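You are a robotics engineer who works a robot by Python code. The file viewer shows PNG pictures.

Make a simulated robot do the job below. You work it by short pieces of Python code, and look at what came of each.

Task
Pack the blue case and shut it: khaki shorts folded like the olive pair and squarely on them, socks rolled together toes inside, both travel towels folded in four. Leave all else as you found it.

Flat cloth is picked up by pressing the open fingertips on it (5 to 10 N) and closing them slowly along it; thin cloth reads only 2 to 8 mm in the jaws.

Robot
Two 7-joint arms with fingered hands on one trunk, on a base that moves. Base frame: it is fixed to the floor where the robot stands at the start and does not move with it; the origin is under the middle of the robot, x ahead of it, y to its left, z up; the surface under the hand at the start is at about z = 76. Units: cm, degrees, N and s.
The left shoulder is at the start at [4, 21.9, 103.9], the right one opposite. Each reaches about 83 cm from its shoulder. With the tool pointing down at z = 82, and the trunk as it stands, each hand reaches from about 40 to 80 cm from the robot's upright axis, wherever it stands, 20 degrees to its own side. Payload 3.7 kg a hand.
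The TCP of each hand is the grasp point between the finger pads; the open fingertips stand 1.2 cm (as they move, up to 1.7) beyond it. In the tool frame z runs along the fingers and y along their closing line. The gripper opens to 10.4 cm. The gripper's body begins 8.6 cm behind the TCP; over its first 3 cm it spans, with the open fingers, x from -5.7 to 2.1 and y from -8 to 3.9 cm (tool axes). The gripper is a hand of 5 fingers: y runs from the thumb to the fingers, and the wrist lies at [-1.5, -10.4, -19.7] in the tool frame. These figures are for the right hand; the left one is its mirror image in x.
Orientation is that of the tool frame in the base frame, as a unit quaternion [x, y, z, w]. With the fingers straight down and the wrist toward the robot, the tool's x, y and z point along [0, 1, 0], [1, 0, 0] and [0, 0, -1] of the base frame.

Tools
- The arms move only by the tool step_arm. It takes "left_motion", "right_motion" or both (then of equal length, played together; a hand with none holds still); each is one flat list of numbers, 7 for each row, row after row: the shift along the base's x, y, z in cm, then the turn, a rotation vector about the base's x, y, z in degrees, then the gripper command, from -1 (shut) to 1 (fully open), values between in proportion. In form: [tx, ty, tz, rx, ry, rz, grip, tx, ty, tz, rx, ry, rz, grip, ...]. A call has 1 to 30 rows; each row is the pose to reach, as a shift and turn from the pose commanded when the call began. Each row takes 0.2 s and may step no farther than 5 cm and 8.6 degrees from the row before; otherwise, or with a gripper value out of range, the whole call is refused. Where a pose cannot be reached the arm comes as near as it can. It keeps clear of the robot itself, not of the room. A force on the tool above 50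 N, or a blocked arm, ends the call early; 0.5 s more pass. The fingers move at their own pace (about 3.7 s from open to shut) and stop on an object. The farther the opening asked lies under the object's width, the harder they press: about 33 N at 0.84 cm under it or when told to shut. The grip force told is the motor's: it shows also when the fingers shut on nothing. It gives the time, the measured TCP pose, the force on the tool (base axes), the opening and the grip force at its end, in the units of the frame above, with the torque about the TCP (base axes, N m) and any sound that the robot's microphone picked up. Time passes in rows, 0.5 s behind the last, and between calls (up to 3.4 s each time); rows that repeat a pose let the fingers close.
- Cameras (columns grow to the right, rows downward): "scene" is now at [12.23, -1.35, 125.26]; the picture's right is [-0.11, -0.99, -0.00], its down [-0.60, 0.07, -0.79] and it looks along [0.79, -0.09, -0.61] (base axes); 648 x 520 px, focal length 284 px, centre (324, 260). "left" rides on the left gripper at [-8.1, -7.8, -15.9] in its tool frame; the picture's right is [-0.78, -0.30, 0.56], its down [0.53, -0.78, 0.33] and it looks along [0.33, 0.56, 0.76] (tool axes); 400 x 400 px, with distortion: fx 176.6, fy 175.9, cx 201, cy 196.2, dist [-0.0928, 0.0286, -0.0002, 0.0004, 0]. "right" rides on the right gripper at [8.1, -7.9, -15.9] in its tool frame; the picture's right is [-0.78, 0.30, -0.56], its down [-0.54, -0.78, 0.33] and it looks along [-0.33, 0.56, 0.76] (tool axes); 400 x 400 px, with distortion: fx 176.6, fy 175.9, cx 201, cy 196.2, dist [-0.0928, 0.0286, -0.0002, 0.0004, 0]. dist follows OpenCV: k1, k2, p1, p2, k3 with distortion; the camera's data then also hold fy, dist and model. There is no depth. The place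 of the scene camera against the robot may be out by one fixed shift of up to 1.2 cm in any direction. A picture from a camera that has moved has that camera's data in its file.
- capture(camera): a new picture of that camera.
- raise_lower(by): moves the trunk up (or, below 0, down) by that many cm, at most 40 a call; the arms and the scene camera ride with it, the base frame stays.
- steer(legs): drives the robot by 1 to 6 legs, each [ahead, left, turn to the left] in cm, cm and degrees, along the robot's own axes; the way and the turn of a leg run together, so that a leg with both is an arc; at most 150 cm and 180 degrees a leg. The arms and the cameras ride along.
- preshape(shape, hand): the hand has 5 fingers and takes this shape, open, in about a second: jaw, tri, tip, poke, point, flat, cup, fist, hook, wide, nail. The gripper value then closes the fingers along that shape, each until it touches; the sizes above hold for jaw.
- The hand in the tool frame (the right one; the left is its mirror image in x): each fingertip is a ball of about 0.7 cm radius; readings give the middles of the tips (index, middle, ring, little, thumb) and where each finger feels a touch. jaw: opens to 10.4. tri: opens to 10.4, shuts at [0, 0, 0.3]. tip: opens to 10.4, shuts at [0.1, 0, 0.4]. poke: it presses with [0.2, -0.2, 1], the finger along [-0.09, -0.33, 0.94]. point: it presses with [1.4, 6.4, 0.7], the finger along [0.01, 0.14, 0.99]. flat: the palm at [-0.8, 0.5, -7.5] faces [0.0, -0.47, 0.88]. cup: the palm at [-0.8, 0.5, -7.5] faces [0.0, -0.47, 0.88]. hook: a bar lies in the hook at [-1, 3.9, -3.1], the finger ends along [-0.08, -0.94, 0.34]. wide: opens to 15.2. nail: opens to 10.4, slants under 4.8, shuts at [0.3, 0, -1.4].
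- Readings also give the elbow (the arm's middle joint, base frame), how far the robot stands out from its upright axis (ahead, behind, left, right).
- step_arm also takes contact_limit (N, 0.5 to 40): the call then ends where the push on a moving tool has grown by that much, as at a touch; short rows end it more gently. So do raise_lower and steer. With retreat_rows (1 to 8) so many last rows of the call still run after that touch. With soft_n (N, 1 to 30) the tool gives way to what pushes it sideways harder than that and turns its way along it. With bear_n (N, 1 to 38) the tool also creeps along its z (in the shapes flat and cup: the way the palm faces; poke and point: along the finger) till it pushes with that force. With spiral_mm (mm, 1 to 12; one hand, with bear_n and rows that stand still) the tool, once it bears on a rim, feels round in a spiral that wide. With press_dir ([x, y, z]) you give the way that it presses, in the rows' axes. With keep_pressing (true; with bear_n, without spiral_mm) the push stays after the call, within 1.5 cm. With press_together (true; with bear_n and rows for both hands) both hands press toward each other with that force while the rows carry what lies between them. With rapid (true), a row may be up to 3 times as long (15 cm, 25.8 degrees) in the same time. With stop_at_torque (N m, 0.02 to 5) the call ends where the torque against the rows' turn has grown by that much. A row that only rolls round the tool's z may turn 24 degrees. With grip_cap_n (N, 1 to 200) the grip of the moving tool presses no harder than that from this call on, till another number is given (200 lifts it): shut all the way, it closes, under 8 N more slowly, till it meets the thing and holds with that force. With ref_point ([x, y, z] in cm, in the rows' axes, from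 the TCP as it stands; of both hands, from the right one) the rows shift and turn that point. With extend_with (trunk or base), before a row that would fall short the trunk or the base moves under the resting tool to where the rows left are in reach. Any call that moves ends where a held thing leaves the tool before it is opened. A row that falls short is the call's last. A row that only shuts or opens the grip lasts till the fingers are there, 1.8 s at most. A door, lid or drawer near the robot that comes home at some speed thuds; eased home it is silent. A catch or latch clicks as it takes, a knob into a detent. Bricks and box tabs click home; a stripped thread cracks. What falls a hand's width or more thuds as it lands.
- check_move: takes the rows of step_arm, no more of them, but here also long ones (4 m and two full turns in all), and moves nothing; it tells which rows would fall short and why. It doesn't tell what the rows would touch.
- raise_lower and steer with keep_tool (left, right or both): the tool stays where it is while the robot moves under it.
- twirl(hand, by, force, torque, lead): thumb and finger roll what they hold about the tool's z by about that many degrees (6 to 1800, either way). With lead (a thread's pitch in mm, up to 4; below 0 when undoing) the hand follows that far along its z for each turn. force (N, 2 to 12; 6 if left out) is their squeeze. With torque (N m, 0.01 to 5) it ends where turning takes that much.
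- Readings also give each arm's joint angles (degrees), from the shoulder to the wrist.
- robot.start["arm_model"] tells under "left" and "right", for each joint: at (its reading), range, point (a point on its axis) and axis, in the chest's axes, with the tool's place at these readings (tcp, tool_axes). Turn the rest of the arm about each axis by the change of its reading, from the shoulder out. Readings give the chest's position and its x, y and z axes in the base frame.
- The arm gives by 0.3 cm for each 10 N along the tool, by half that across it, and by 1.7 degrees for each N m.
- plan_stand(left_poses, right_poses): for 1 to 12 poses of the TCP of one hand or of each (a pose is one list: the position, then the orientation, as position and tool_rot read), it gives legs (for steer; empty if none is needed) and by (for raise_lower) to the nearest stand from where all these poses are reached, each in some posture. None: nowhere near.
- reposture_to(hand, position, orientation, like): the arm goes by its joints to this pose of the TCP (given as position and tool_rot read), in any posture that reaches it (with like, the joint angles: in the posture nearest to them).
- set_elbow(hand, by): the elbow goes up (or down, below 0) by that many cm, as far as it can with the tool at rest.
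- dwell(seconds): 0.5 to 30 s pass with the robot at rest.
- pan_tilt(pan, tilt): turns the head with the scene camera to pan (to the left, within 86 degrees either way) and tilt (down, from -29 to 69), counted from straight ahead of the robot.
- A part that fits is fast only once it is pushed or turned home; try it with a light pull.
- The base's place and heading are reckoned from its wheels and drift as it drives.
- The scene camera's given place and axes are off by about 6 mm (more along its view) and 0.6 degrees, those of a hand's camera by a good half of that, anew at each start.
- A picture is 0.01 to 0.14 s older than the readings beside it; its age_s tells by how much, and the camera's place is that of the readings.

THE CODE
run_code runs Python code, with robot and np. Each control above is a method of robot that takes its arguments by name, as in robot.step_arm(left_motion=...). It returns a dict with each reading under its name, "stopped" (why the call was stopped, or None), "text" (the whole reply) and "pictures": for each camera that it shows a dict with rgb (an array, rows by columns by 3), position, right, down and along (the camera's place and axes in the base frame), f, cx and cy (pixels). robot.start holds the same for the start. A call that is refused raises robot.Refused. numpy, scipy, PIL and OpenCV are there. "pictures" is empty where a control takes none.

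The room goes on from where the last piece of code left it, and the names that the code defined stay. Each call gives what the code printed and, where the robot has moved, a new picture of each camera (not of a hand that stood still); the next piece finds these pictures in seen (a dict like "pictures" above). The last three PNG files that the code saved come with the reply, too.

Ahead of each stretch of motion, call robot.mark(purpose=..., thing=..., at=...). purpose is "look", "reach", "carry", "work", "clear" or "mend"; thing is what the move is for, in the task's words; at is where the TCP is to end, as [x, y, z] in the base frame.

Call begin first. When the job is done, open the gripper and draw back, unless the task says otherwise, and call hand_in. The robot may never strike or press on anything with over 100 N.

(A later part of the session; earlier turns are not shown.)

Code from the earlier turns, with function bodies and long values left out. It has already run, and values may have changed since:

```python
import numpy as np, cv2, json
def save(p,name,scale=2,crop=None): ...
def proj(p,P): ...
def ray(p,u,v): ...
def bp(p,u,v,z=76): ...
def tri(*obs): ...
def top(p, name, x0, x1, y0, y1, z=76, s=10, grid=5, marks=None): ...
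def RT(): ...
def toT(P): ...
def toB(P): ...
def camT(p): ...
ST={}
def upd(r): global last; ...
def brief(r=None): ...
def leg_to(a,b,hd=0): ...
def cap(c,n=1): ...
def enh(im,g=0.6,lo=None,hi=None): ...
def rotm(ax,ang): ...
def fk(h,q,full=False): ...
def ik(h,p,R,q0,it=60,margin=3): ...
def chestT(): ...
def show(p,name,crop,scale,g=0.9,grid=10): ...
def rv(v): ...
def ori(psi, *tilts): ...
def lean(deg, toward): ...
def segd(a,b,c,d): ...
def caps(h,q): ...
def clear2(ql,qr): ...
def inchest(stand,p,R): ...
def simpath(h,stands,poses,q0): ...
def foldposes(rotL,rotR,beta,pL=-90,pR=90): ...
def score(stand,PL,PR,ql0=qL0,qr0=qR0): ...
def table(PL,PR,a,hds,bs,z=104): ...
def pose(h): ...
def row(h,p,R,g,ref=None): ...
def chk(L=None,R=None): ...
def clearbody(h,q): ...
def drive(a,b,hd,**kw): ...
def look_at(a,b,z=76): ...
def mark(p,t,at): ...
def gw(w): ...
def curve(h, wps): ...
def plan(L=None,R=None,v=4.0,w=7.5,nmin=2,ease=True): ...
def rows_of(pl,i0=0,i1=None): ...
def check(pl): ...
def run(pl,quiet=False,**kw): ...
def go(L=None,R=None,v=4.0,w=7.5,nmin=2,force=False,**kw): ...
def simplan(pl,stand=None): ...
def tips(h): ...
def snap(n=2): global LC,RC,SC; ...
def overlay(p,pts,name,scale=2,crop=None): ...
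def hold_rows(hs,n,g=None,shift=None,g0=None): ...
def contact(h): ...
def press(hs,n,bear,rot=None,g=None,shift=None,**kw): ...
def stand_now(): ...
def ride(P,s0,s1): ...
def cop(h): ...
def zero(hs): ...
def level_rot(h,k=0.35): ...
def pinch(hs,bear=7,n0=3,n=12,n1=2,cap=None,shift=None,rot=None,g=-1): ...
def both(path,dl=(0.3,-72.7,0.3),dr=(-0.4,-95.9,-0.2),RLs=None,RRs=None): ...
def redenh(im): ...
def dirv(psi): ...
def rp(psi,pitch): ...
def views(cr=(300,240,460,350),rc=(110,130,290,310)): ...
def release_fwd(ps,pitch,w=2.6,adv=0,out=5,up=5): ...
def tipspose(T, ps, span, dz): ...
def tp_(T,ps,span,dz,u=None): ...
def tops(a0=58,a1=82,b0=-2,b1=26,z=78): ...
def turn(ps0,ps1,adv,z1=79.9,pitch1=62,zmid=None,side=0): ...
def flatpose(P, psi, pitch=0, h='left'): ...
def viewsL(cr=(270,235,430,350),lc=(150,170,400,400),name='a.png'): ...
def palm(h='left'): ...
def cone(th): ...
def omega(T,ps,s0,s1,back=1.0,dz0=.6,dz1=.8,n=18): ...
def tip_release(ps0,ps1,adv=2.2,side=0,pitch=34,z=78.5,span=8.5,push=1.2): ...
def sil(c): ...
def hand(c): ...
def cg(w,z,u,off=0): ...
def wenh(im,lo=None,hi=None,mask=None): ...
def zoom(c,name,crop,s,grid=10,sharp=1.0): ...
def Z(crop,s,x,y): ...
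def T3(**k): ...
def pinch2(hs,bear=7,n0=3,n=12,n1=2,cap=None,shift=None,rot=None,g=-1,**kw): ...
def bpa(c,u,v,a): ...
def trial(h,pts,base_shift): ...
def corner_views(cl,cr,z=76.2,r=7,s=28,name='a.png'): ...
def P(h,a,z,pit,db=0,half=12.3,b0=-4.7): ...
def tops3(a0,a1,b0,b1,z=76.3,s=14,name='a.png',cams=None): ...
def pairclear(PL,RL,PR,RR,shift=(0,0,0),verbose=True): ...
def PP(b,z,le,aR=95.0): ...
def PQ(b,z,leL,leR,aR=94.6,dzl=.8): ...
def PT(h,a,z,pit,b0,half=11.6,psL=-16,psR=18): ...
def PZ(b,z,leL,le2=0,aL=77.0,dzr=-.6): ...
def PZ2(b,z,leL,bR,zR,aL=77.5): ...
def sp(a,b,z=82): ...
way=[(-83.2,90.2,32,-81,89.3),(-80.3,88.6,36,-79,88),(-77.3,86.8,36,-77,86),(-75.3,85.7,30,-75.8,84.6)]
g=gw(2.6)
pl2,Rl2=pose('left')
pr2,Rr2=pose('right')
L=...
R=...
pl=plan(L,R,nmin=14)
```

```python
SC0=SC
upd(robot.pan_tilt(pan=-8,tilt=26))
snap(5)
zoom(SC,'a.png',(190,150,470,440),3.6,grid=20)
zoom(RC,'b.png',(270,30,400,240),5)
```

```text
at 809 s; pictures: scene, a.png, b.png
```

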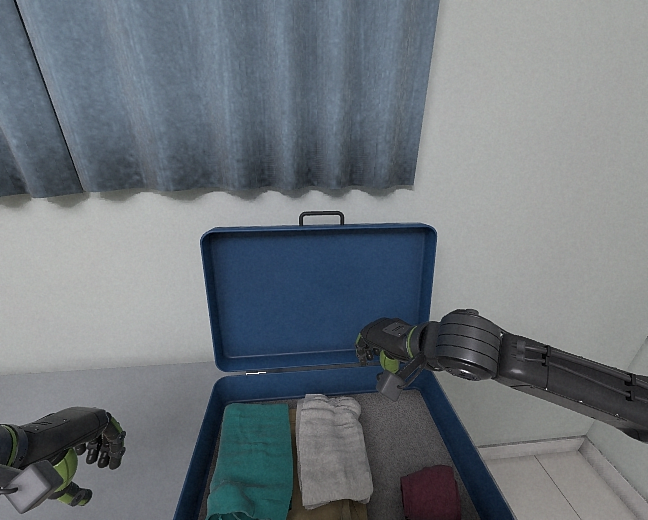

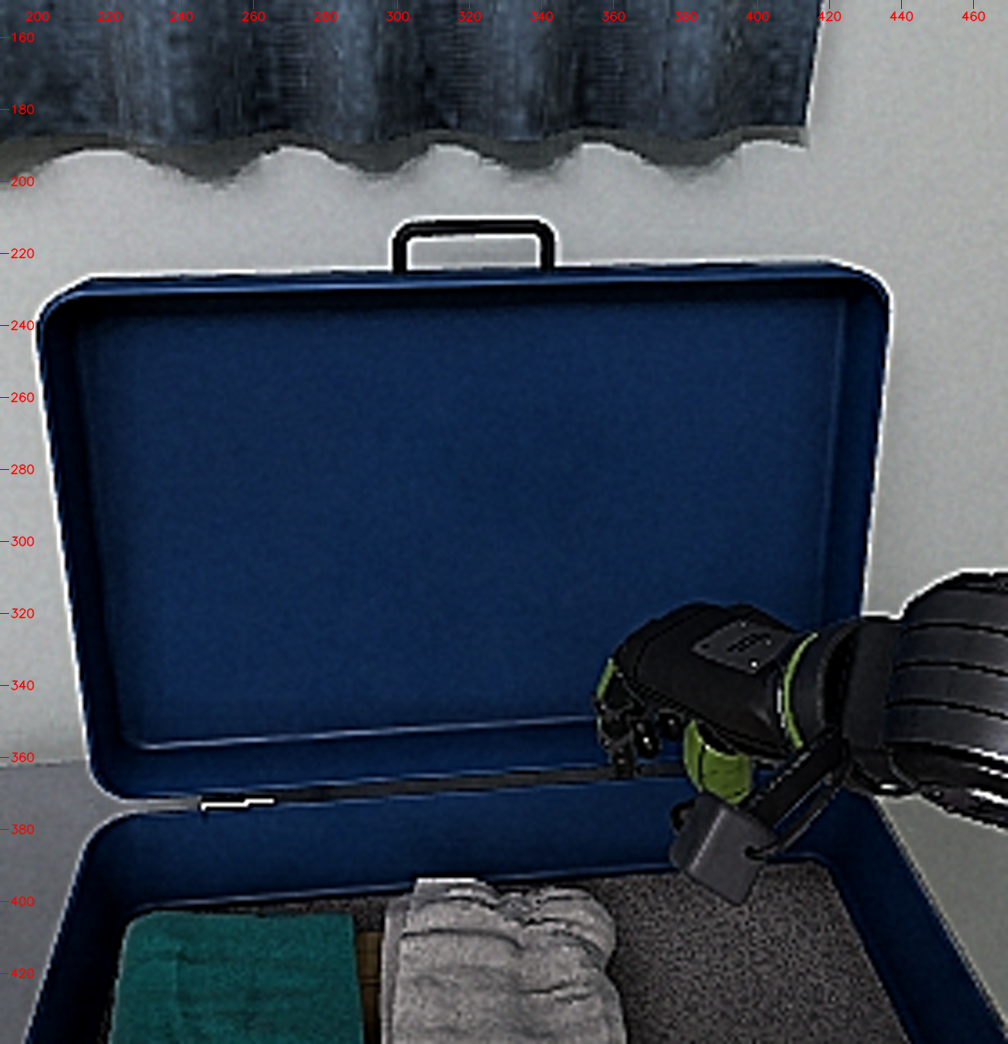

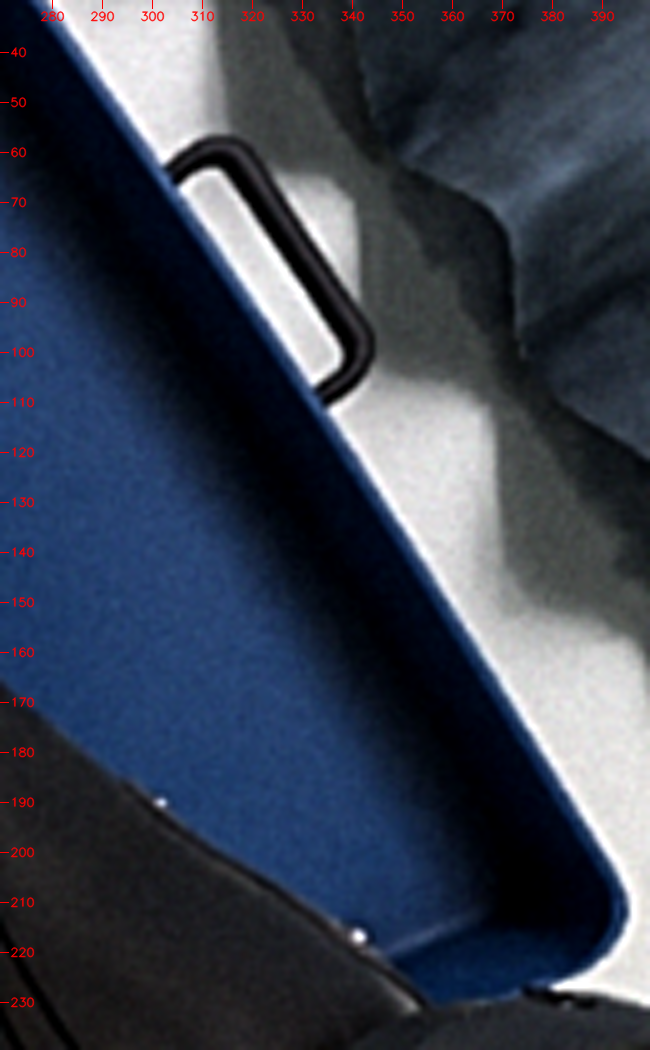

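```python
H1=tri((SC,300.7,213.5),(RC,314,57.5));H2=tri((SC,341.8,212),(RC,344,100));print(H1,H2)
print('hingeL',tri((SC,255,372.7),(RC,127,137.5)), tri((SC0,293,177),(RC,127,137.5)))
print('top right corner',tri((SC,434,231),(RC,394,212)))
# front edge of lid top: use plane fit
for a in (111,112,113,114):
    print(a,[bpa(SC,u,v,a).round(1).tolist() for u,v in [(301,230),(342,228.6)]],[bpa(RC,u,v,a).round(1).tolist() for u,v in [(303,65),(334,111)]])
for a in (114,115,116):
    print(a,[bpa(SC,u,v,a).round(1).tolist() for u,v in [(300.7,225.7),(341.8,224.5),(321,212.6)]])
print('body handle',[bp(SC0,u,v,81).round(1).tolist() for u,v in [(336,331),(391,333)]])
for z in (84,84.5,85): print(z,[bp(SC0,u,v,z).round(1).tolist() for u,v in [(293,177),(428,181),(300,308),(440,314)]])
```

```text
(array([113.5184211 , -93.0996505 , 124.47691232]), [[-0.3, 0.1], [0.3, 0.1]]) (array([ 112.51209946, -102.87917099,  124.68643065]), [[-0.9, 0.2], [1.0, 0.7]])
hingeL (array([105.2724355 , -78.50385898,  82.6104061 ]), [[0.0, -0.1], [-0.1, 0.0]]) (array([104.0108775 , -79.36683174,  84.14020307]), [[0.1, 0.9], [0.8, -0.6]])
top right corner (array([ 105.50190631, -123.38124478,  121.40326464]), [[-2.3, -0.4], [1.8, 2.9]])
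111 [[111.0, -92.9, 121.2], [111.0, -102.9, 121.0]] [[111.0, -93.2, 122.1], [111.0, -103.3, 122.3]]
112 [[112.0, -93.0, 120.8], [112.0, -103.2, 120.7]] [[112.0, -93.0, 122.3], [112.0, -103.3, 122.5]]
113 [[113.0, -93.1, 120.5], [113.0, -103.4, 120.3]] [[113.0, -92.9, 122.4], [113.0, -103.4, 122.6]]
114 [[114.0, -93.1, 120.1], [114.0, -103.6, 119.9]] [[114.0, -92.7, 122.6], [114.0, -103.5, 122.8]]
114 [[114.0, -93.1, 121.2], [114.0, -103.5, 121.0], [114.0, -98.2, 124.4]]
115 [[115.0, -93.2, 120.9], [115.0, -103.7, 120.7], [115.0, -98.3, 124.1]]
116 [[116.0, -93.2, 120.5], [116.0, -104.0, 120.3], [116.0, -98.5, 123.8]]
body handle [[62.0, -90.0, 81.0], [61.4, -101.4, 81.0]]
84 [[104.5, -79.3, 84.0], [102.6, -116.4, 84.0], [65.9, -82.5, 84.0], [64.3, -111.2, 84.0]]
84.5 [[104.0, -79.4, 84.5], [102.0, -116.2, 84.5], [65.7, -82.6, 84.5], [64.1, -111.0, 84.5]]
85 [[103.4, -79.5, 85.0], [101.5, -115.9, 85.0], [65.5, -82.6, 85.0], [64.0, -110.8, 85.0]]
at 809 s; pictures: none, as the robot has not moved
```

```python
print('curtain',tri((SC,356,189),(RC,347,61)),tri((SC,400,188),(RC,373,104)))
HG=np.array([103.0,-97.45,84.5]);HD=-3.1;RB=41.35
ex=np.array([np.cos(np.radians(HD)),np.sin(np.radians(HD)),0])
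def barpos(phi,RB_=None):
    r=RB_ or RB
    return HG-ex*r*np.cos(np.radians(phi))+np.array([0,0,r*np.sin(np.radians(phi))])
def lidpose(phi,dep=None,off=(0,0,0),g=None,dz=1.2):
    dep=np.interp(phi,[4,104],[27,65]) if dep is None else dep
    Rm=rp(HD,-(90-dep))
    # bar sits at tool (-1.3,0,-dz)
    return (barpos(phi)-Rm@np.array([-1.3,0,-dz])+Rm@np.array(off,float),Rm,g)
print(barpos(104).round(1),barpos(4).round(1))
c,Rc=chestT()
q=np.array(ST['right_joint angles'],float)
for phi,sh in ((104,0),(90,0),(75,0),(62,0),(62,-19),(45,-19),(30,-19),(15,-19),(4,-19)):
    p,Rm,_=lidpose(phi)
    for _ in range(2): q,e,er=ik('right',Rc.T@(p-c-np.array([sh,0,0])),Rc.T@Rm,q)
    print(phi,p.round(1),round(e,1),round(er,1),q.round())
print([ (j['range']) for j in robot.start['arm_model']['right']['joints']] if 'joints' in robot.start['arm_model']['right'] else robot.start['arm_model']['right'].keys())
```

```text
curtain (array([ 107.90861352, -101.27393581,  128.86387755]), [[-17.5, 11.2], [34.4, 5.7]]) (array([ 107.15186308, -109.92749118,  129.02429945]), [[-22.7, 10.9], [42.7, 11.4]])
[113.  -98.  124.6] [ 61.8 -95.2  87.4]
104 [113.6 -96.7 123.5] 0.1 0.2 [103.  -8. -60.   8.  42. -48.  24.]
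90 [103.7 -96.2 124.8] 5.1 15.2 [110. -13. -60.   5.  42. -64.  23.]
75 [ 93.1 -95.6 123.5] 10.2 32.5 [114. -19. -61.   5.  38. -82.  29.]
62 [ 84.5 -95.1 120.1] 14.8 47.1 [116. -20. -90.   5.  71. -92.  29.]
62 [ 84.5 -95.1 120.1] 7.6 21.7 [ 106.  -20. -144.    5.  106.  -56.   43.]
45 [ 74.8 -94.6 112.9] 13.4 40.0 [101. -20. -90.   5.  56. -68.  40.]
30 [ 68.3 -94.3 104.5] 18.1 52.6 [ 93. -20. -99.   5.  61. -68.  45.]
15 [ 64.2 -94.   94.6] 11.1 35.4 [  35.  -20.  -90.    5.  -79. -100.  151.]
4 [ 62.9 -94.   86.8] 7.9 25.4 [  31.  -20. -144.    5.  -25. -101.  155.]
dict_keys(['at', 'range', 'point', 'axis', 'slides', 'tcp', 'tool_axes'])
at 809 s; pictures: none, as the robot has not moved
```

```python
print('curtain',bp(SC,330,189,132.6),bp(SC,413,186,132.6))
print(robot.start['arm_model']['right']['range'])
def lidpose(phi,dep=None,off=(0,0,0),g=None,dz=1.2):
    dep=np.interp(phi,[4,104],[28,60]) if dep is None else dep
    Rm=rp(HD,-(90-dep))
    return (barpos(phi)-Rm@np.array([-1.3,0,-dz])+Rm@np.array(off,float),Rm,g)
for sh0,back in (((0,0,0),-19),((1,7,1.5),-19)):
  print(sh0)
  q=np.array([90,15,-60,50,45,-60,25.])
  for phi,sh in ((104,0),(90,0),(75,0),(62,0),(62,back),(45,back),(30,back),(15,back),(4,back)):
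    p,Rm,_=lidpose(phi)
    for _ in range(2): q,e,er=ik('right',Rc.T@(p-c-np.array([sh,0,0])-np.array(sh0)),Rc.T@Rm,q)
    print(phi,p.round(1),round(e,1),round(er,1),q.round())
```

```text
curtain [102.36996048 -98.37231345 132.6       ] [ 102.66991718 -115.79096463  132.6       ]
[[-66.0, 170.0], [-23.0, 147.0], [-147.0, 147.0], [2.0, 144.0], [-164.0, 164.0], [-115.0, 115.0], [-172.0, 172.0]]
(0, 0, 0)
104 [113.7 -96.7 123.6] 0.0 0.0 [ 97.   1. -62.  31.  33. -52.  37.]
90 [103.7 -96.2 124.9] 0.0 0.0 [ 91.  19. -64.  78.  26. -74.  55.]
75 [ 93.1 -95.6 123.5] 0.0 0.0 [ 86.  27. -65. 109.  20. -90.  66.]
62 [ 84.5 -95.1 120.1] 0.0 0.0 [  82.   30.  -69.  130.   12. -104.   74.]
62 [ 84.5 -95.1 120.1] 0.0 0.0 [ 84.  22. -70.  87.  11. -70.  68.]
45 [ 74.8 -94.6 112.9] 0.0 0.0 [ 73.  29. -76. 113.  -7. -84.  79.]
30 [ 68.3 -94.3 104.5] 0.0 0.0 [ 61.  31. -87. 120. -28. -91.  88.]
15 [ 64.2 -94.   94.6] 0.0 0.0 [ 49.  29. -98. 112. -49. -93. 100.]
4 [ 62.9 -94.   86.8] 0.0 0.0 [  42.   25. -102.   97.  -60.  -93.  111.]
(1, 7, 1.5)
104 [113.7 -96.7 123.6] 0.0 0.0 [ 92.  14. -61.  47.  35. -55.  36.]
90 [103.7 -96.2 124.9] 0.0 0.0 [ 86.  30. -61.  86.  28. -71.  52.]
75 [ 93.1 -95.6 123.5] 0.0 0.0 [ 81.  40. -60. 116.  22. -85.  64.]
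62 [ 84.5 -95.1 120.1] 0.0 0.0 [ 75.  45. -63. 138.  13. -97.  72.]
62 [ 84.5 -95.1 120.1] 0.0 0.0 [ 79.  33. -66.  95.  11. -66.  65.]
45 [ 74.8 -94.6 112.9] 0.0 0.0 [ 65.  41. -70. 119.  -8. -76.  77.]
30 [ 68.3 -94.3 104.5] 0.0 0.0 [ 50.  44. -78. 126. -33. -81.  88.]
15 [ 64.2 -94.   94.6] 0.0 0.0 [ 37.  42. -87. 116. -57. -82. 102.]
4 [ 62.9 -94.   86.8] 0.0 0.0 [ 30.  37. -90. 100. -70. -83. 115.]
at 809 s; pictures: none, as the robot has not moved
```

```python
mark('reach','blue case, lid handle',lidpose(104)[0])
p,Rm,_=lidpose(104)
g=gw(3.2)
R=[((93,-100,122),rp(5,-28),g),(p+Rm@np.array([0,1.2,-9]),Rm,g),(p+Rm@np.array([0,.5,-4]),Rm,g)]
L=[((72,-50,99),ori(-20),None)]
pl=plan(L,R);print(check(pl));simplan(pl)
go(L,R)
snap(4)
zoom(RC,'a.png',(110,130,300,330),5)
zoom(SC,'b.png',(270,150,380,250),8)
print([proj(RC,x).round(1) for x in (H1[0],H2[0])])
```

```text
(13, 'every row is in reach')
clear [26, 27, 27, 29, 30, 31, 31, 31, 31, 31, 31, 31, 31]
[ 73.  98. -80. 125.  82. -46.  10.] [100.   3. -63.  35.  36. -57.  37.]
t=813.2 stop=None base(T)=[ 33.9 -87.2] hd=-0.4 chest z=121.2
 left T=[ 72.01 -49.93  99.05] w=2.32 gf=0.1 F=[-0.8  0.7  0. ] q=[70.8, 98.5, -77.8, 124.6, 82.5, -46.2, 9.8]
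 right T=[111.81 -96.52 127.56] w=3.04 gf=0.1 F=[-11.9  -0.5   0.6] q=[100.0, 2.8, -62.2, 35.6, 34.0, -57.5, 37.5]
  ! right off by 0.4 cm 0.6 deg
[array([158.9, 223. ]), array([222.5, 259.5])]
at 813 s; pictures: scene, right, left, a.png, b.png
```

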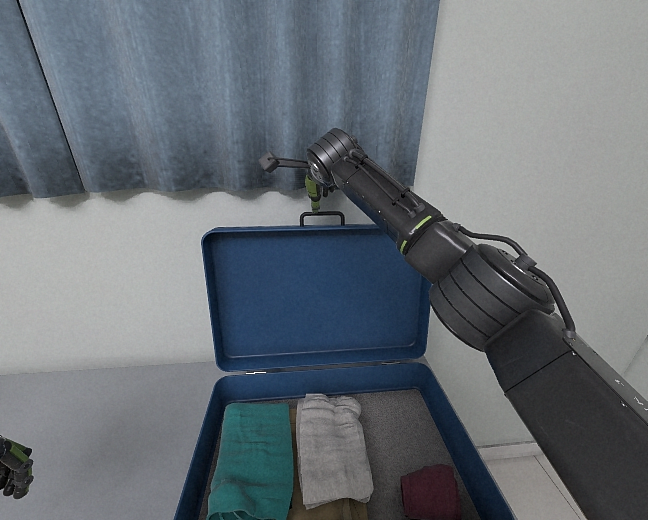

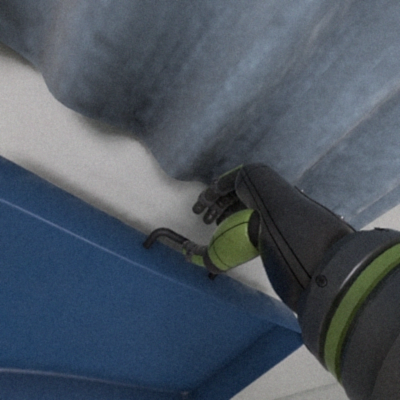

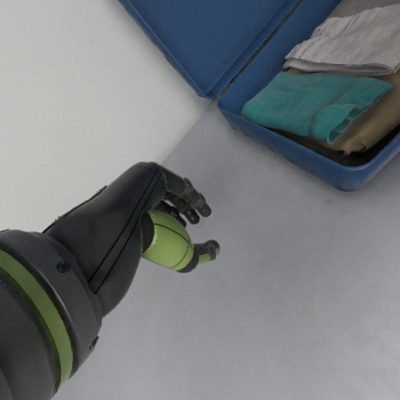

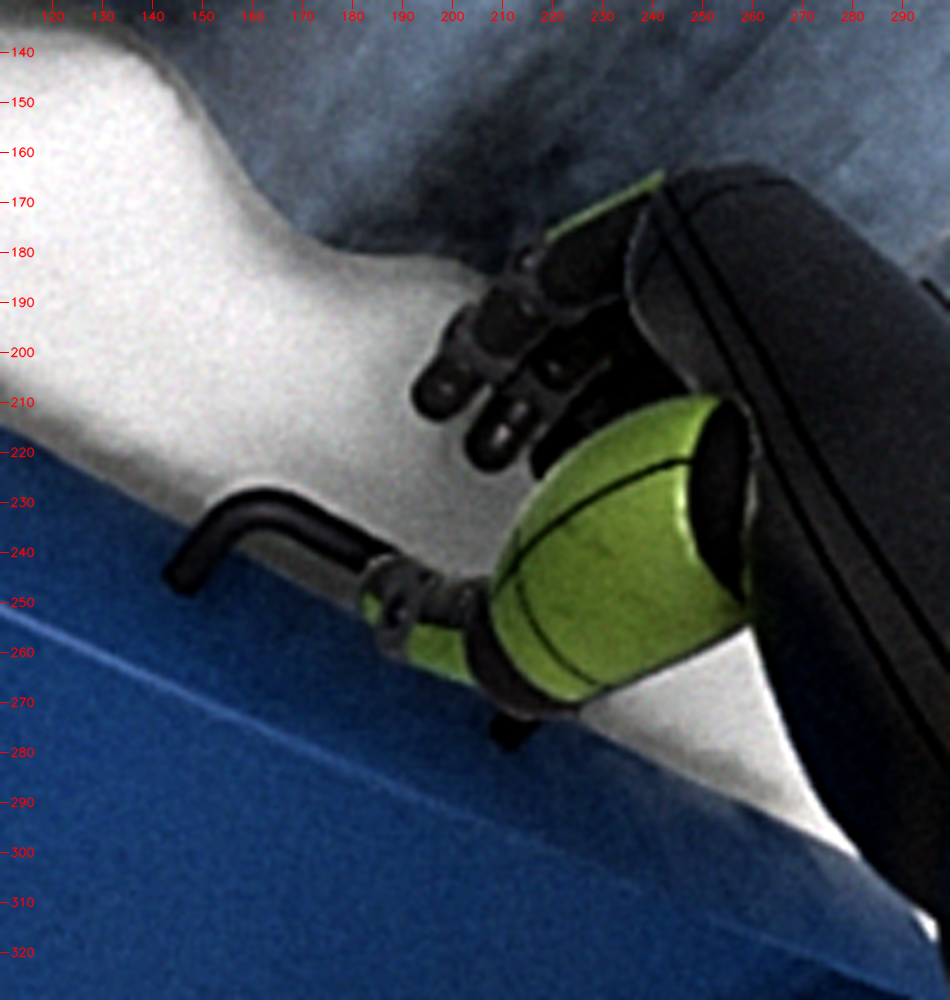

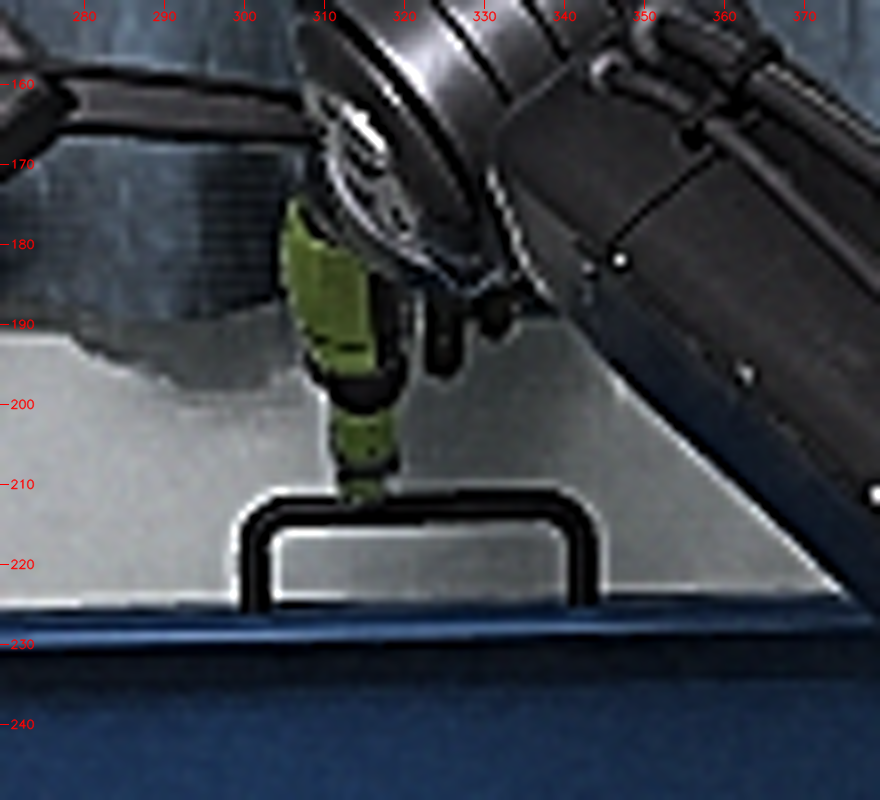

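```python
F=toT(ST['right_force']);M=toT(ST['right_torque'])*100;p,Rm=pose('right')
print(F,M,'line of action offset',np.cross(F,M)/F.dot(F), {k:v for k,v in ST.items() if 'touch' in k or 'sound' in k})
print(last['text'][-700:])
print('H1',tri((SC,300.9,213.3),(RC,161.5,229)))
print('leg foot L',tri((SC,301.3,226),(RC,146,246)),'leg foot R',tri((SC,342.3,225),(RC,211,277)))
print(tips('right').round(1))
print('curtain hem',tri((SC,297,190),(RC,178,180)),tri((SC,255,186),(RC,110,122)))
zoom(RC,'a.png',(0,0,400,400),2.6,grid=20)
zoom(SC,'b.png',(180,120,460,260),4,grid=20)
```

```text
[-11.87282531  -0.53480749   0.6       ] [ -2.00068274 -34.11740419 -20.        ] line of action offset [ 0.22008751 -1.68531118  2.85290587] {'right_touch': [None, [-1.13, 4.03, -0.32], None, None, None]}
1
right_shape: jaw
right_fingertips: [[0.6, 2.26, 0.32], [-1.08, 1.85, 0.32], [-2.7, 2.27, 0.06], [-4.32, 2.47, -1.23], [-0.07, -2.34, 0.27]]
right_touch: [-, [-1.13, 4.03, -0.32], -, -, -]
right_joint angles: [100.0, 2.8, -62.2, 35.6, 34.0, -57.5, 37.5]
right_elbow: [33.4, -124.68, 127.71]
left joints allow a turn about the tool's z of: [190.0, -140.0]
right joints allow a turn about the tool's z of: [20.0, -30.0]
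trunk travel left (down, up): [-45.0, 2.2]
robot x, y, heading: [6.57, -93.31, -17.6]
stands out: [82.0, 31.0, 60.0, 29.0]
chest position: [6.54, -93.05, 121.21]
chest axes: [[0.9519, -0.3063, 0.0007], [0.3063, 0.9519, -0.0018], [-0.0002, 0.0019, 1.0]]
head pan, tilt: [-8.0, 26.1]
H1 (array([111.83935282, -93.07007965, 125.19447311]), [[0.4, -0.3], [-1.2, 0.0]])
leg foot L (array([111.77264979, -93.03277189, 122.02663051]), [[0.3, -0.2], [-0.8, -0.1]]) leg foot R (array([ 111.47803609, -103.03303347,  121.88472366]), [[0.2, -0.2], [-0.4, 0.1]])
[[ 114.   -96.   128.4]
 [ 113.5  -97.7  128.2]
 [ 113.6  -99.3  128.7]
 [ 113.1 -100.9  129.9]
 [ 109.9  -96.5  126.1]]
curtain hem (array([115.4829171 , -92.3107512 , 129.68989001]), [[-0.6, 0.7], [1.9, -0.3]]) (array([116.37734639, -82.9311421 , 130.63391397]), [[1.5, 1.1], [-1.7, -4.3]])
at 813 s; pictures: a.png, b.png
```

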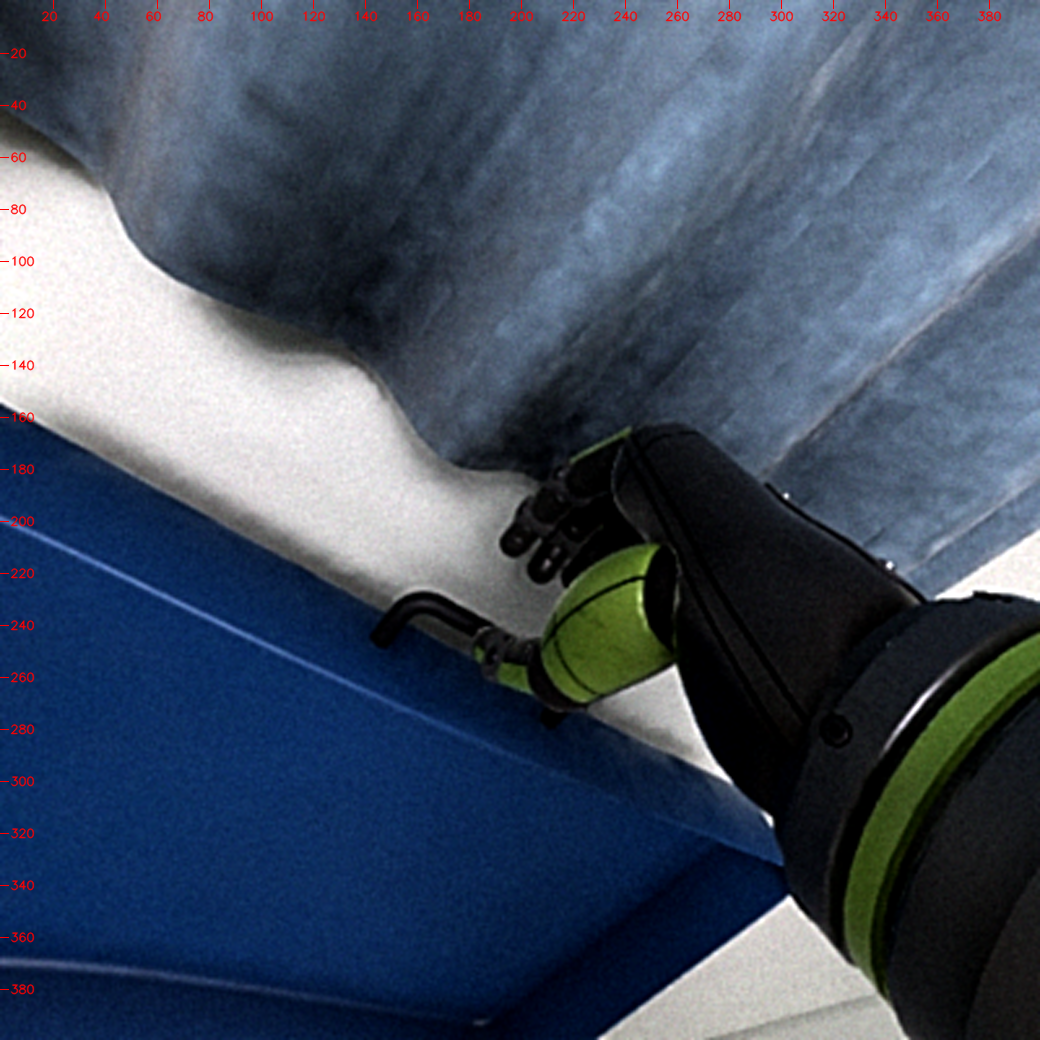

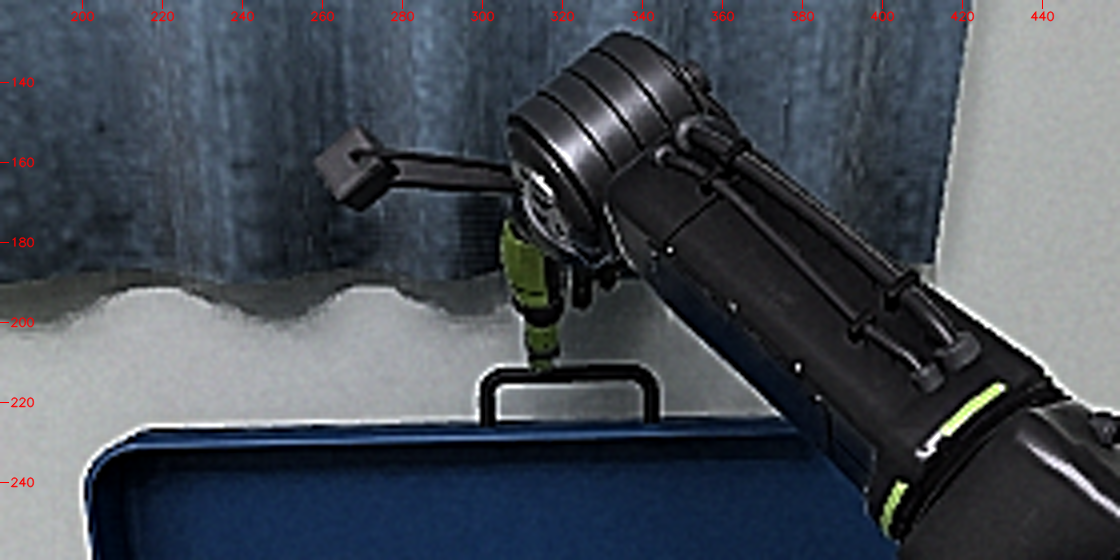

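```python
BAR0=np.array([111.7,-98.1,125.15])
d=BAR0-HG;RB=float(np.hypot(d@ex,d[2]));PH0=float(np.degrees(np.arctan2(d[2],-(d@ex))));HG=HG+np.array([0,(BAR0-barpos(PH0))[1],0]);print(RB,PH0,barpos(PH0))
def lidpose(phi,dep=None,off=(0,0,0),g=None,dz=0.9):
    dep=np.interp(phi,[4,60,102],[28,48,52]) if dep is None else dep
    Rm=rp(HD,-(90-dep))
    return (barpos(phi)-Rm@np.array([-1.3,0,-dz])+Rm@np.array(off,float),Rm,g)
g=gw(2.6)
a1=lidpose(PH0,off=(0,.1,-3.2),g=g);a2=lidpose(PH0,off=(0,.2,0),g=g)
mark('reach','blue case, lid handle',a2[0])
go(None,[a1],v=1.5,w=4)
go(None,[a2],v=1.0,contact_limit=6)
snap(3)
zoom(RC,'a.png',(130,160,270,290),7)
print(ST.get('right_touch'))
```

```text
41.57527047653342 102.11053123680178 [111.70965648 -98.1        125.15      ]
t=814.8 stop=None base(T)=[ 33.9 -87.2] hd=-0.4 chest z=121.2
 left T=[ 72.14 -49.94  98.97] w=2.32 gf=0.1 F=[-0.8  0.7  0.2] q=[70.9, 98.8, -77.9, 124.8, 82.6, -46.1, 9.8]
 right T=[110.77 -97.07 126.72] w=2.58 gf=0.0 F=[-0.6  0.1  0.1] q=[95.4, 12.1, -66.6, 55.8, 27.1, -58.6, 49.7]
  ! right off by 0.6 cm 0.5 deg
t=816.9 stop=None base(T)=[ 33.9 -87.2] hd=-0.4 chest z=121.2
 left T=[ 72.15 -49.91  98.96] w=2.32 gf=0.0 F=[-0.7  0.9  0.5] q=[70.9, 98.8, -77.9, 124.8, 82.6, -46.1, 9.8]
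 right T=[112.48 -96.76 124.58] w=2.58 gf=0.0 F=[-1.9 -0.4  0.2] q=[93.7, 9.8, -67.1, 50.6, 25.0, -54.2, 50.1]
[None, [-1.11, 5.18, -2.37], None, None, None]
at 817 s; pictures: scene, right, a.png
```

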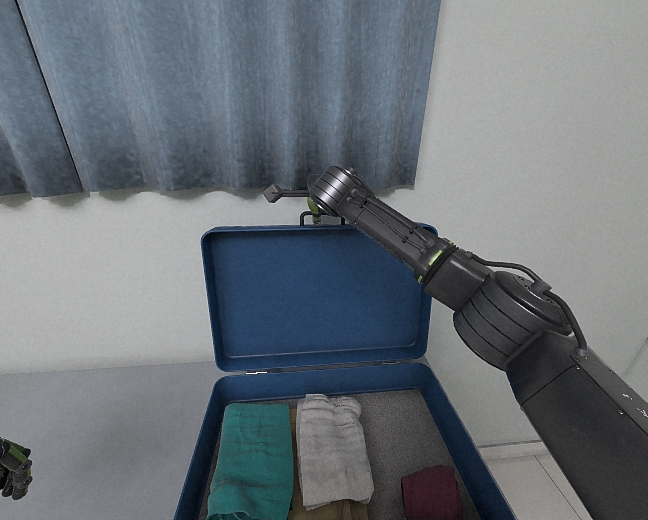

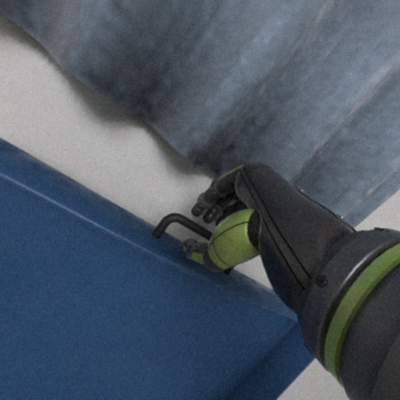

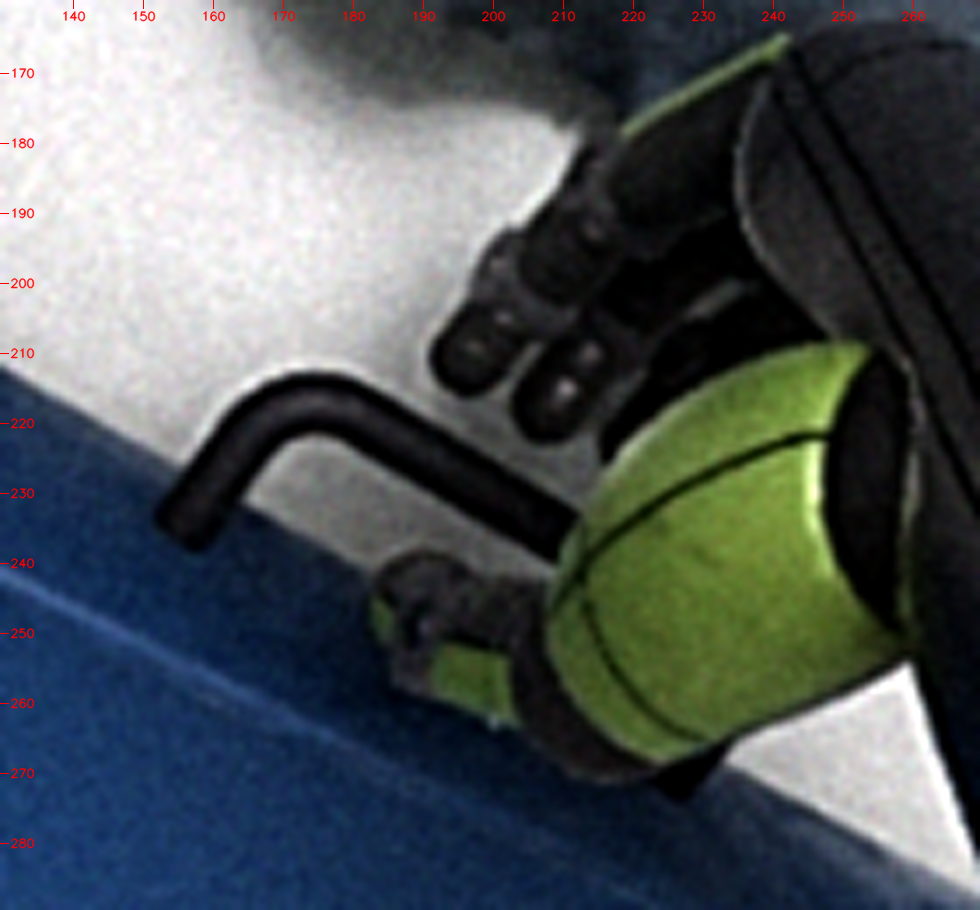

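```python
mark('work','blue case, lid',lidpose(PH0)[0])
go(None,[lidpose(PH0,off=(0,-.1,0),g=-1)],nmin=7,grip_cap_n=25)
snap(3)
zoom(RC,'a.png',(130,160,270,290),7)
print(ST.get('right_touch'),ST['right_fingertips'])
```

```text
t=819.2 stop=None base(T)=[ 33.9 -87.2] hd=-0.4 chest z=121.2
 left T=[ 72.15 -49.91  98.95] w=2.32 gf=0.1 F=[-0.7  0.7  0.2] q=[70.9, 98.7, -77.9, 124.8, 82.6, -46.1, 9.8]
 right T=[112.29 -96.74 124.4 ] w=1.29 gf=25.1 F=[-1.8  0.6  0. ] q=[93.2, 10.6, -66.8, 52.0, 25.0, -54.2, 50.5]
[[0.72, 0.59, 0.24], [-1.11, 0.58, 0.12], [-2.69, 0.6, 0.09], None, [0.06, -0.42, 0.11]] [[0.76, 0.97, 0.37], [-1.12, 1.1, 0.23], [-2.66, 1.12, 0.01], [-4.3, 1.15, -1.19], [0.09, -0.74, 0.0]]
at 819 s; pictures: scene, right, a.png
```

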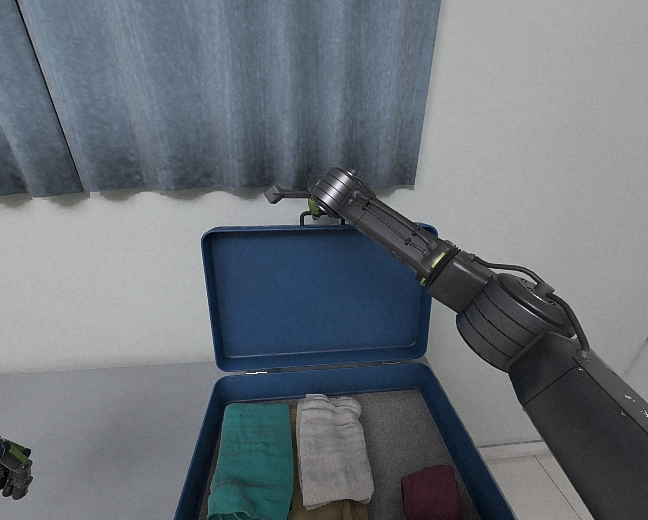

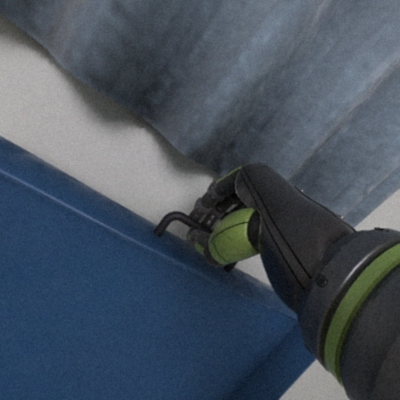

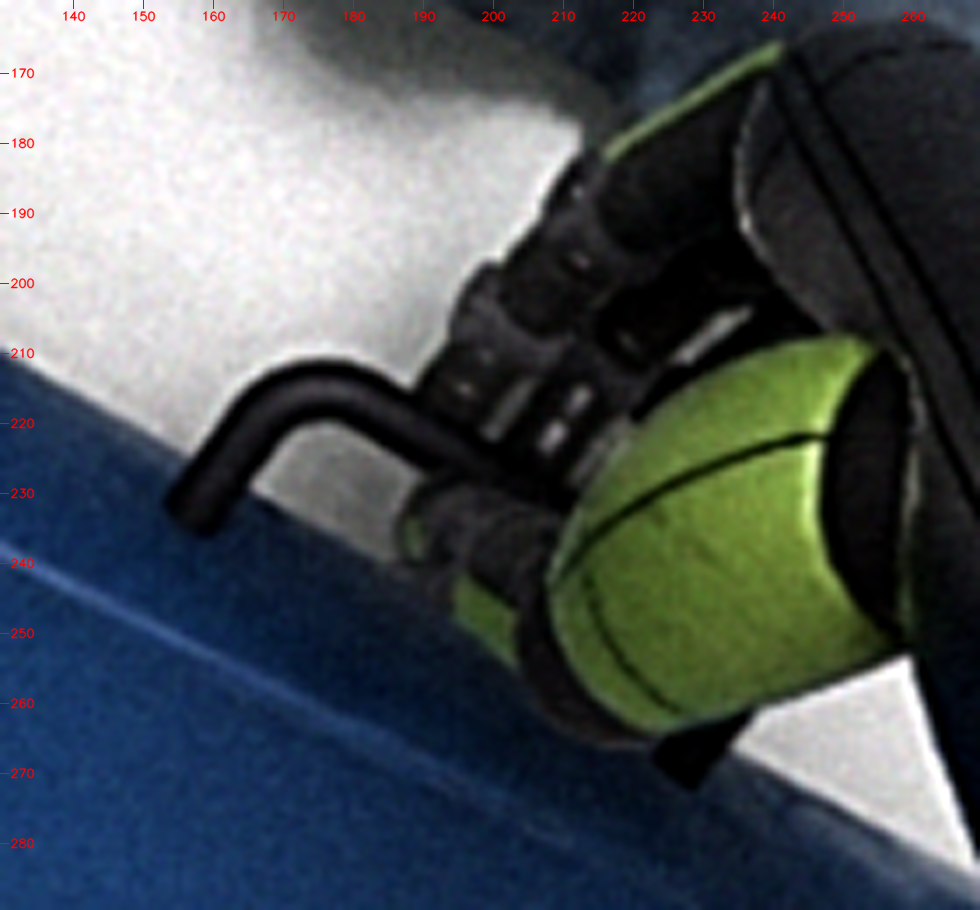

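```python
p,Rm=pose('right')
BAR0=p+Rm@np.array([-1.3,.1,.12])
d=BAR0-HG;RB=float(np.hypot(d@ex,d[2]));PH0=float(np.degrees(np.arctan2(d[2],-(d@ex))));HG=HG+np.array([0,(BAR0-barpos(PH0))[1],0]);print(BAR0,RB,PH0)
q1=lidpose(PH0,dz=1.1)[0]
go(None,[(p,None,gw(2.0),.3),(p,None,gw(2.0),.4),(q1,None,gw(2.0),.7),(q1,None,-1,.85),(q1,None,-1,1)],nmin=12,contact_limit=12)
snap(3)
zoom(RC,'a.png',(130,160,270,290),7)
print(ST.get('right_touch'),ST['right_fingertips'])
```

```text
[112.38297352 -98.04700985 124.35911634] 40.950661591254374 103.25859400111767
t=824.4 stop=None base(T)=[ 33.9 -87.2] hd=-0.4 chest z=121.2
 left T=[ 72.22 -50.    98.92] w=2.32 gf=0.2 F=[-0.8  0.7  0.2] q=[70.8, 99.0, -77.9, 125.0, 82.6, -45.9, 9.8]
 right T=[113.13 -96.89 123.32] w=0.08 gf=25.6 F=[ 0.4 -2.1 -1.5] q=[92.6, 9.7, -66.9, 49.8, 24.4, -52.5, 50.3]
[[1.08, 0.29, -0.65], None, [-2.83, 0.33, -0.88], [-4.25, 0.6, -1.21], [0.24, -0.32, -0.83]] [[1.08, 0.25, 0.22], [-1.11, -0.03, 0.08], [-2.81, 0.08, -0.05], [-4.22, 0.94, -1.15], [0.16, -0.48, 0.06]]
at 824 s; pictures: scene, right, a.png
```

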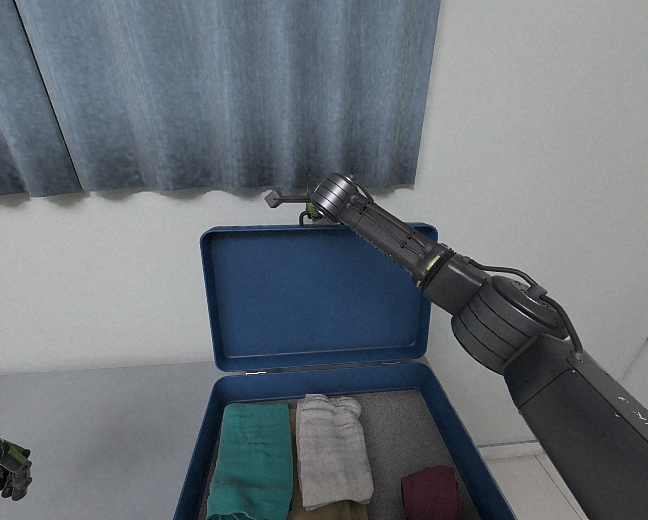

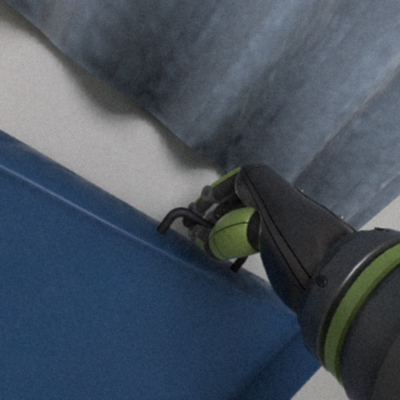

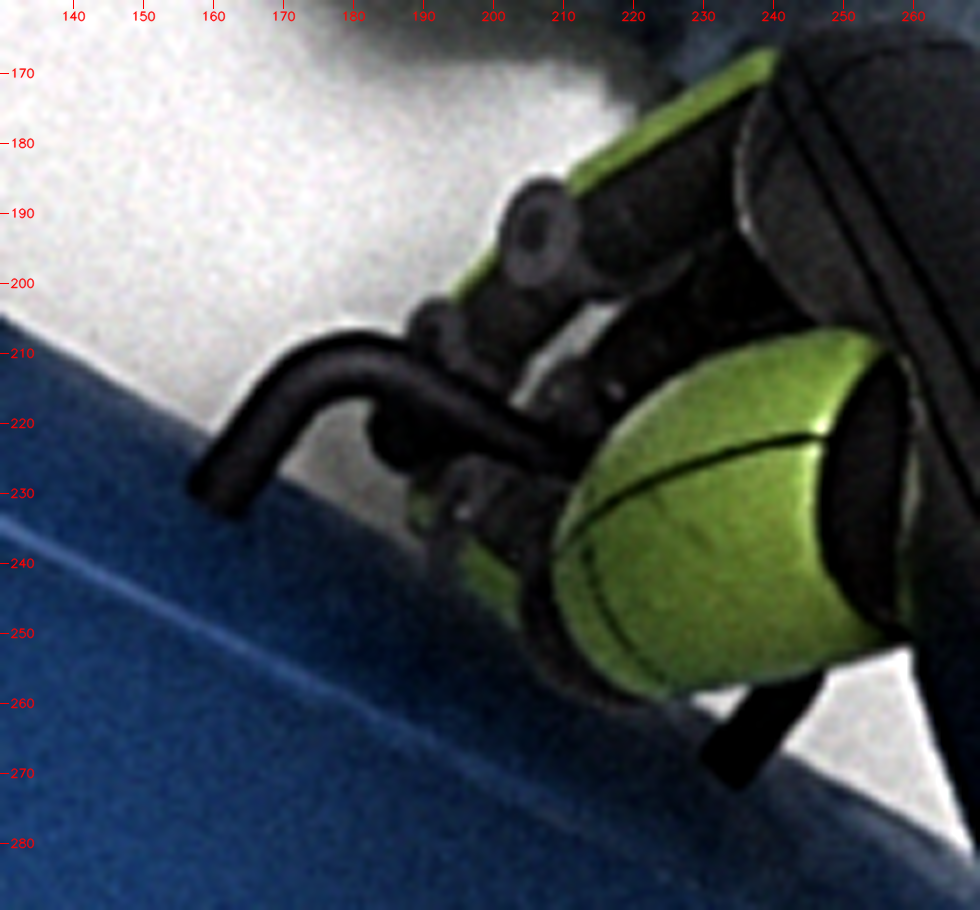

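```python
def lidrep():
    p,Rm=pose('right');F=toT(ST['right_force'])-np.array([-.4,.1,-.3]);b=p+Rm@np.array([-1.3,0,-1.2]);d=b-HG
    ph=np.arctan2(d[2],-(d@ex));er=-ex*np.cos(ph)+np.array([0,0,np.sin(ph)]);et=ex*np.sin(ph)+np.array([0,0,np.cos(ph)])
    print('phi %.1f r %.2f Frad %.1f Fopen %.1f Fb %.1f'%(np.degrees(ph),np.hypot(d@ex,d[2]),F@er,F@et,F[1]),ST.get('right_touch'),{k:v for k,v in ST.items() if 'sound' in k})
mark('work','blue case, lid',lidpose(78,dz=1.2)[0])
go(None,[lidpose(ph,dz=1.2) for ph in np.arange(98,77.9,-5)],v=2)
lidrep()
snap(2)
zoom(RC,'a.png',(130,160,270,290),5)
```

```text
t=826.8 stop=None base(T)=[ 33.9 -87.2] hd=-0.4 chest z=121.3
 left T=[ 72.17 -49.96  98.91] w=2.32 gf=0.0 F=[-0.8  0.9  0.2] q=[72.6, 98.8, -79.6, 124.9, 82.4, -46.1, 9.7]
 right T=[ 95.15 -95.7  123.98] w=0.0 gf=25.2 F=[ 1.9 -1.4 -5.1] q=[88.2, 27.1, -66.7, 105.6, 19.2, -87.0, 66.6]
  ! right off by 0.4 cm 0.4 deg
phi 77.8 r 41.33 Frad -5.2 Fopen 1.3 Fb -1.5 [[0.99, 0.43, -1.22], None, [-2.89, 0.41, -0.9], [-4.27, 0.42, -1.17], [0.11, -0.37, -0.54]] {}
at 827 s; pictures: scene, right, a.png
```

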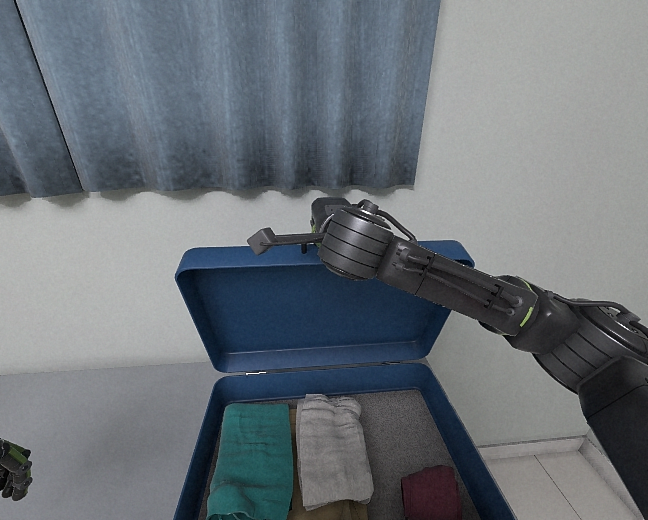

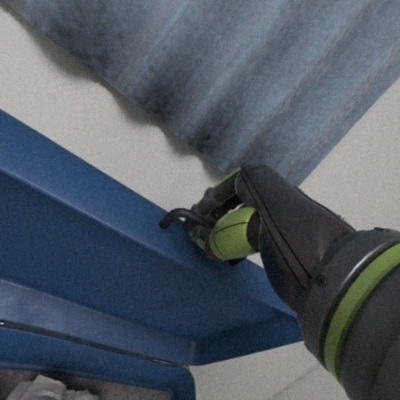

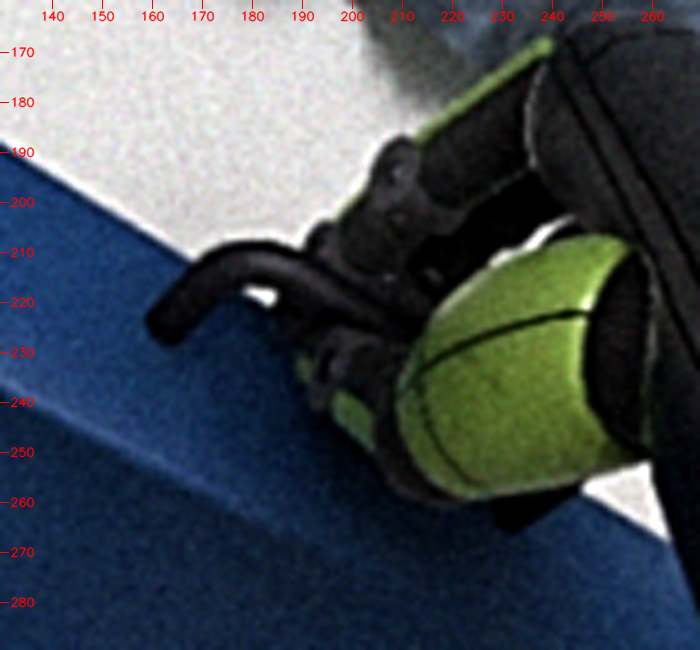

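```python
RB-=0.25
go(None,[lidpose(ph,dz=1.2) for ph in np.arange(74,57.9,-4)],v=2)
lidrep()
drive(15,-87.2,-0.4,keep_tool='right')
lidrep()
upd(robot.pan_tilt(pan=-7,tilt=42))
snap(2)
zoom(RC,'a.png',(130,160,270,290),5)
```

```text
t=829.0 stop=None base(T)=[ 33.9 -87.2] hd=-0.4 chest z=121.2
 left T=[ 72.1  -49.95  98.92] w=2.32 gf=0.1 F=[-0.7  0.9  0.3] q=[74.9, 98.5, -81.5, 124.7, 82.2, -46.7, 9.8]
 right T=[ 82.25 -95.03 118.33] w=0.0 gf=24.5 F=[-0.7  2.2  0. ] q=[81.7, 29.9, -71.2, 134.7, 11.0, -108.3, 77.3]
phi 58.0 r 40.91 Frad 0.5 Fopen -0.2 Fb 2.1 [None, None, [-3.11, 0.69, -1.42], [-4.31, 0.58, -1.62], [0.1, -0.42, -1.94]] {}
t=833.4 stop=None base(T)=[ 15.7 -87. ] hd=-0.9 chest z=121.5
 left T=[ 53.68 -50.09  98.92] w=2.32 gf=0.1 F=[-0.7  0.8  0.3] q=[74.6, 98.4, -81.9, 124.6, 81.9, -46.1, 9.8]
 right T=[ 82.61 -95.28 118.38] w=0.0 gf=24.5 F=[-3.7 -1.2  1.8] q=[82.9, 24.9, -72.4, 94.2, 9.9, -73.4, 71.0]
phi 58.5 r 40.76 Frad 3.5 Fopen -1.7 Fb -1.3 [[0.8, 0.53, -1.71], None, [-3.04, 0.57, -1.6], [-4.23, 0.61, -1.6], [0.1, -0.48, -1.87]] {}
at 835 s; pictures: scene, right, left, a.png
```

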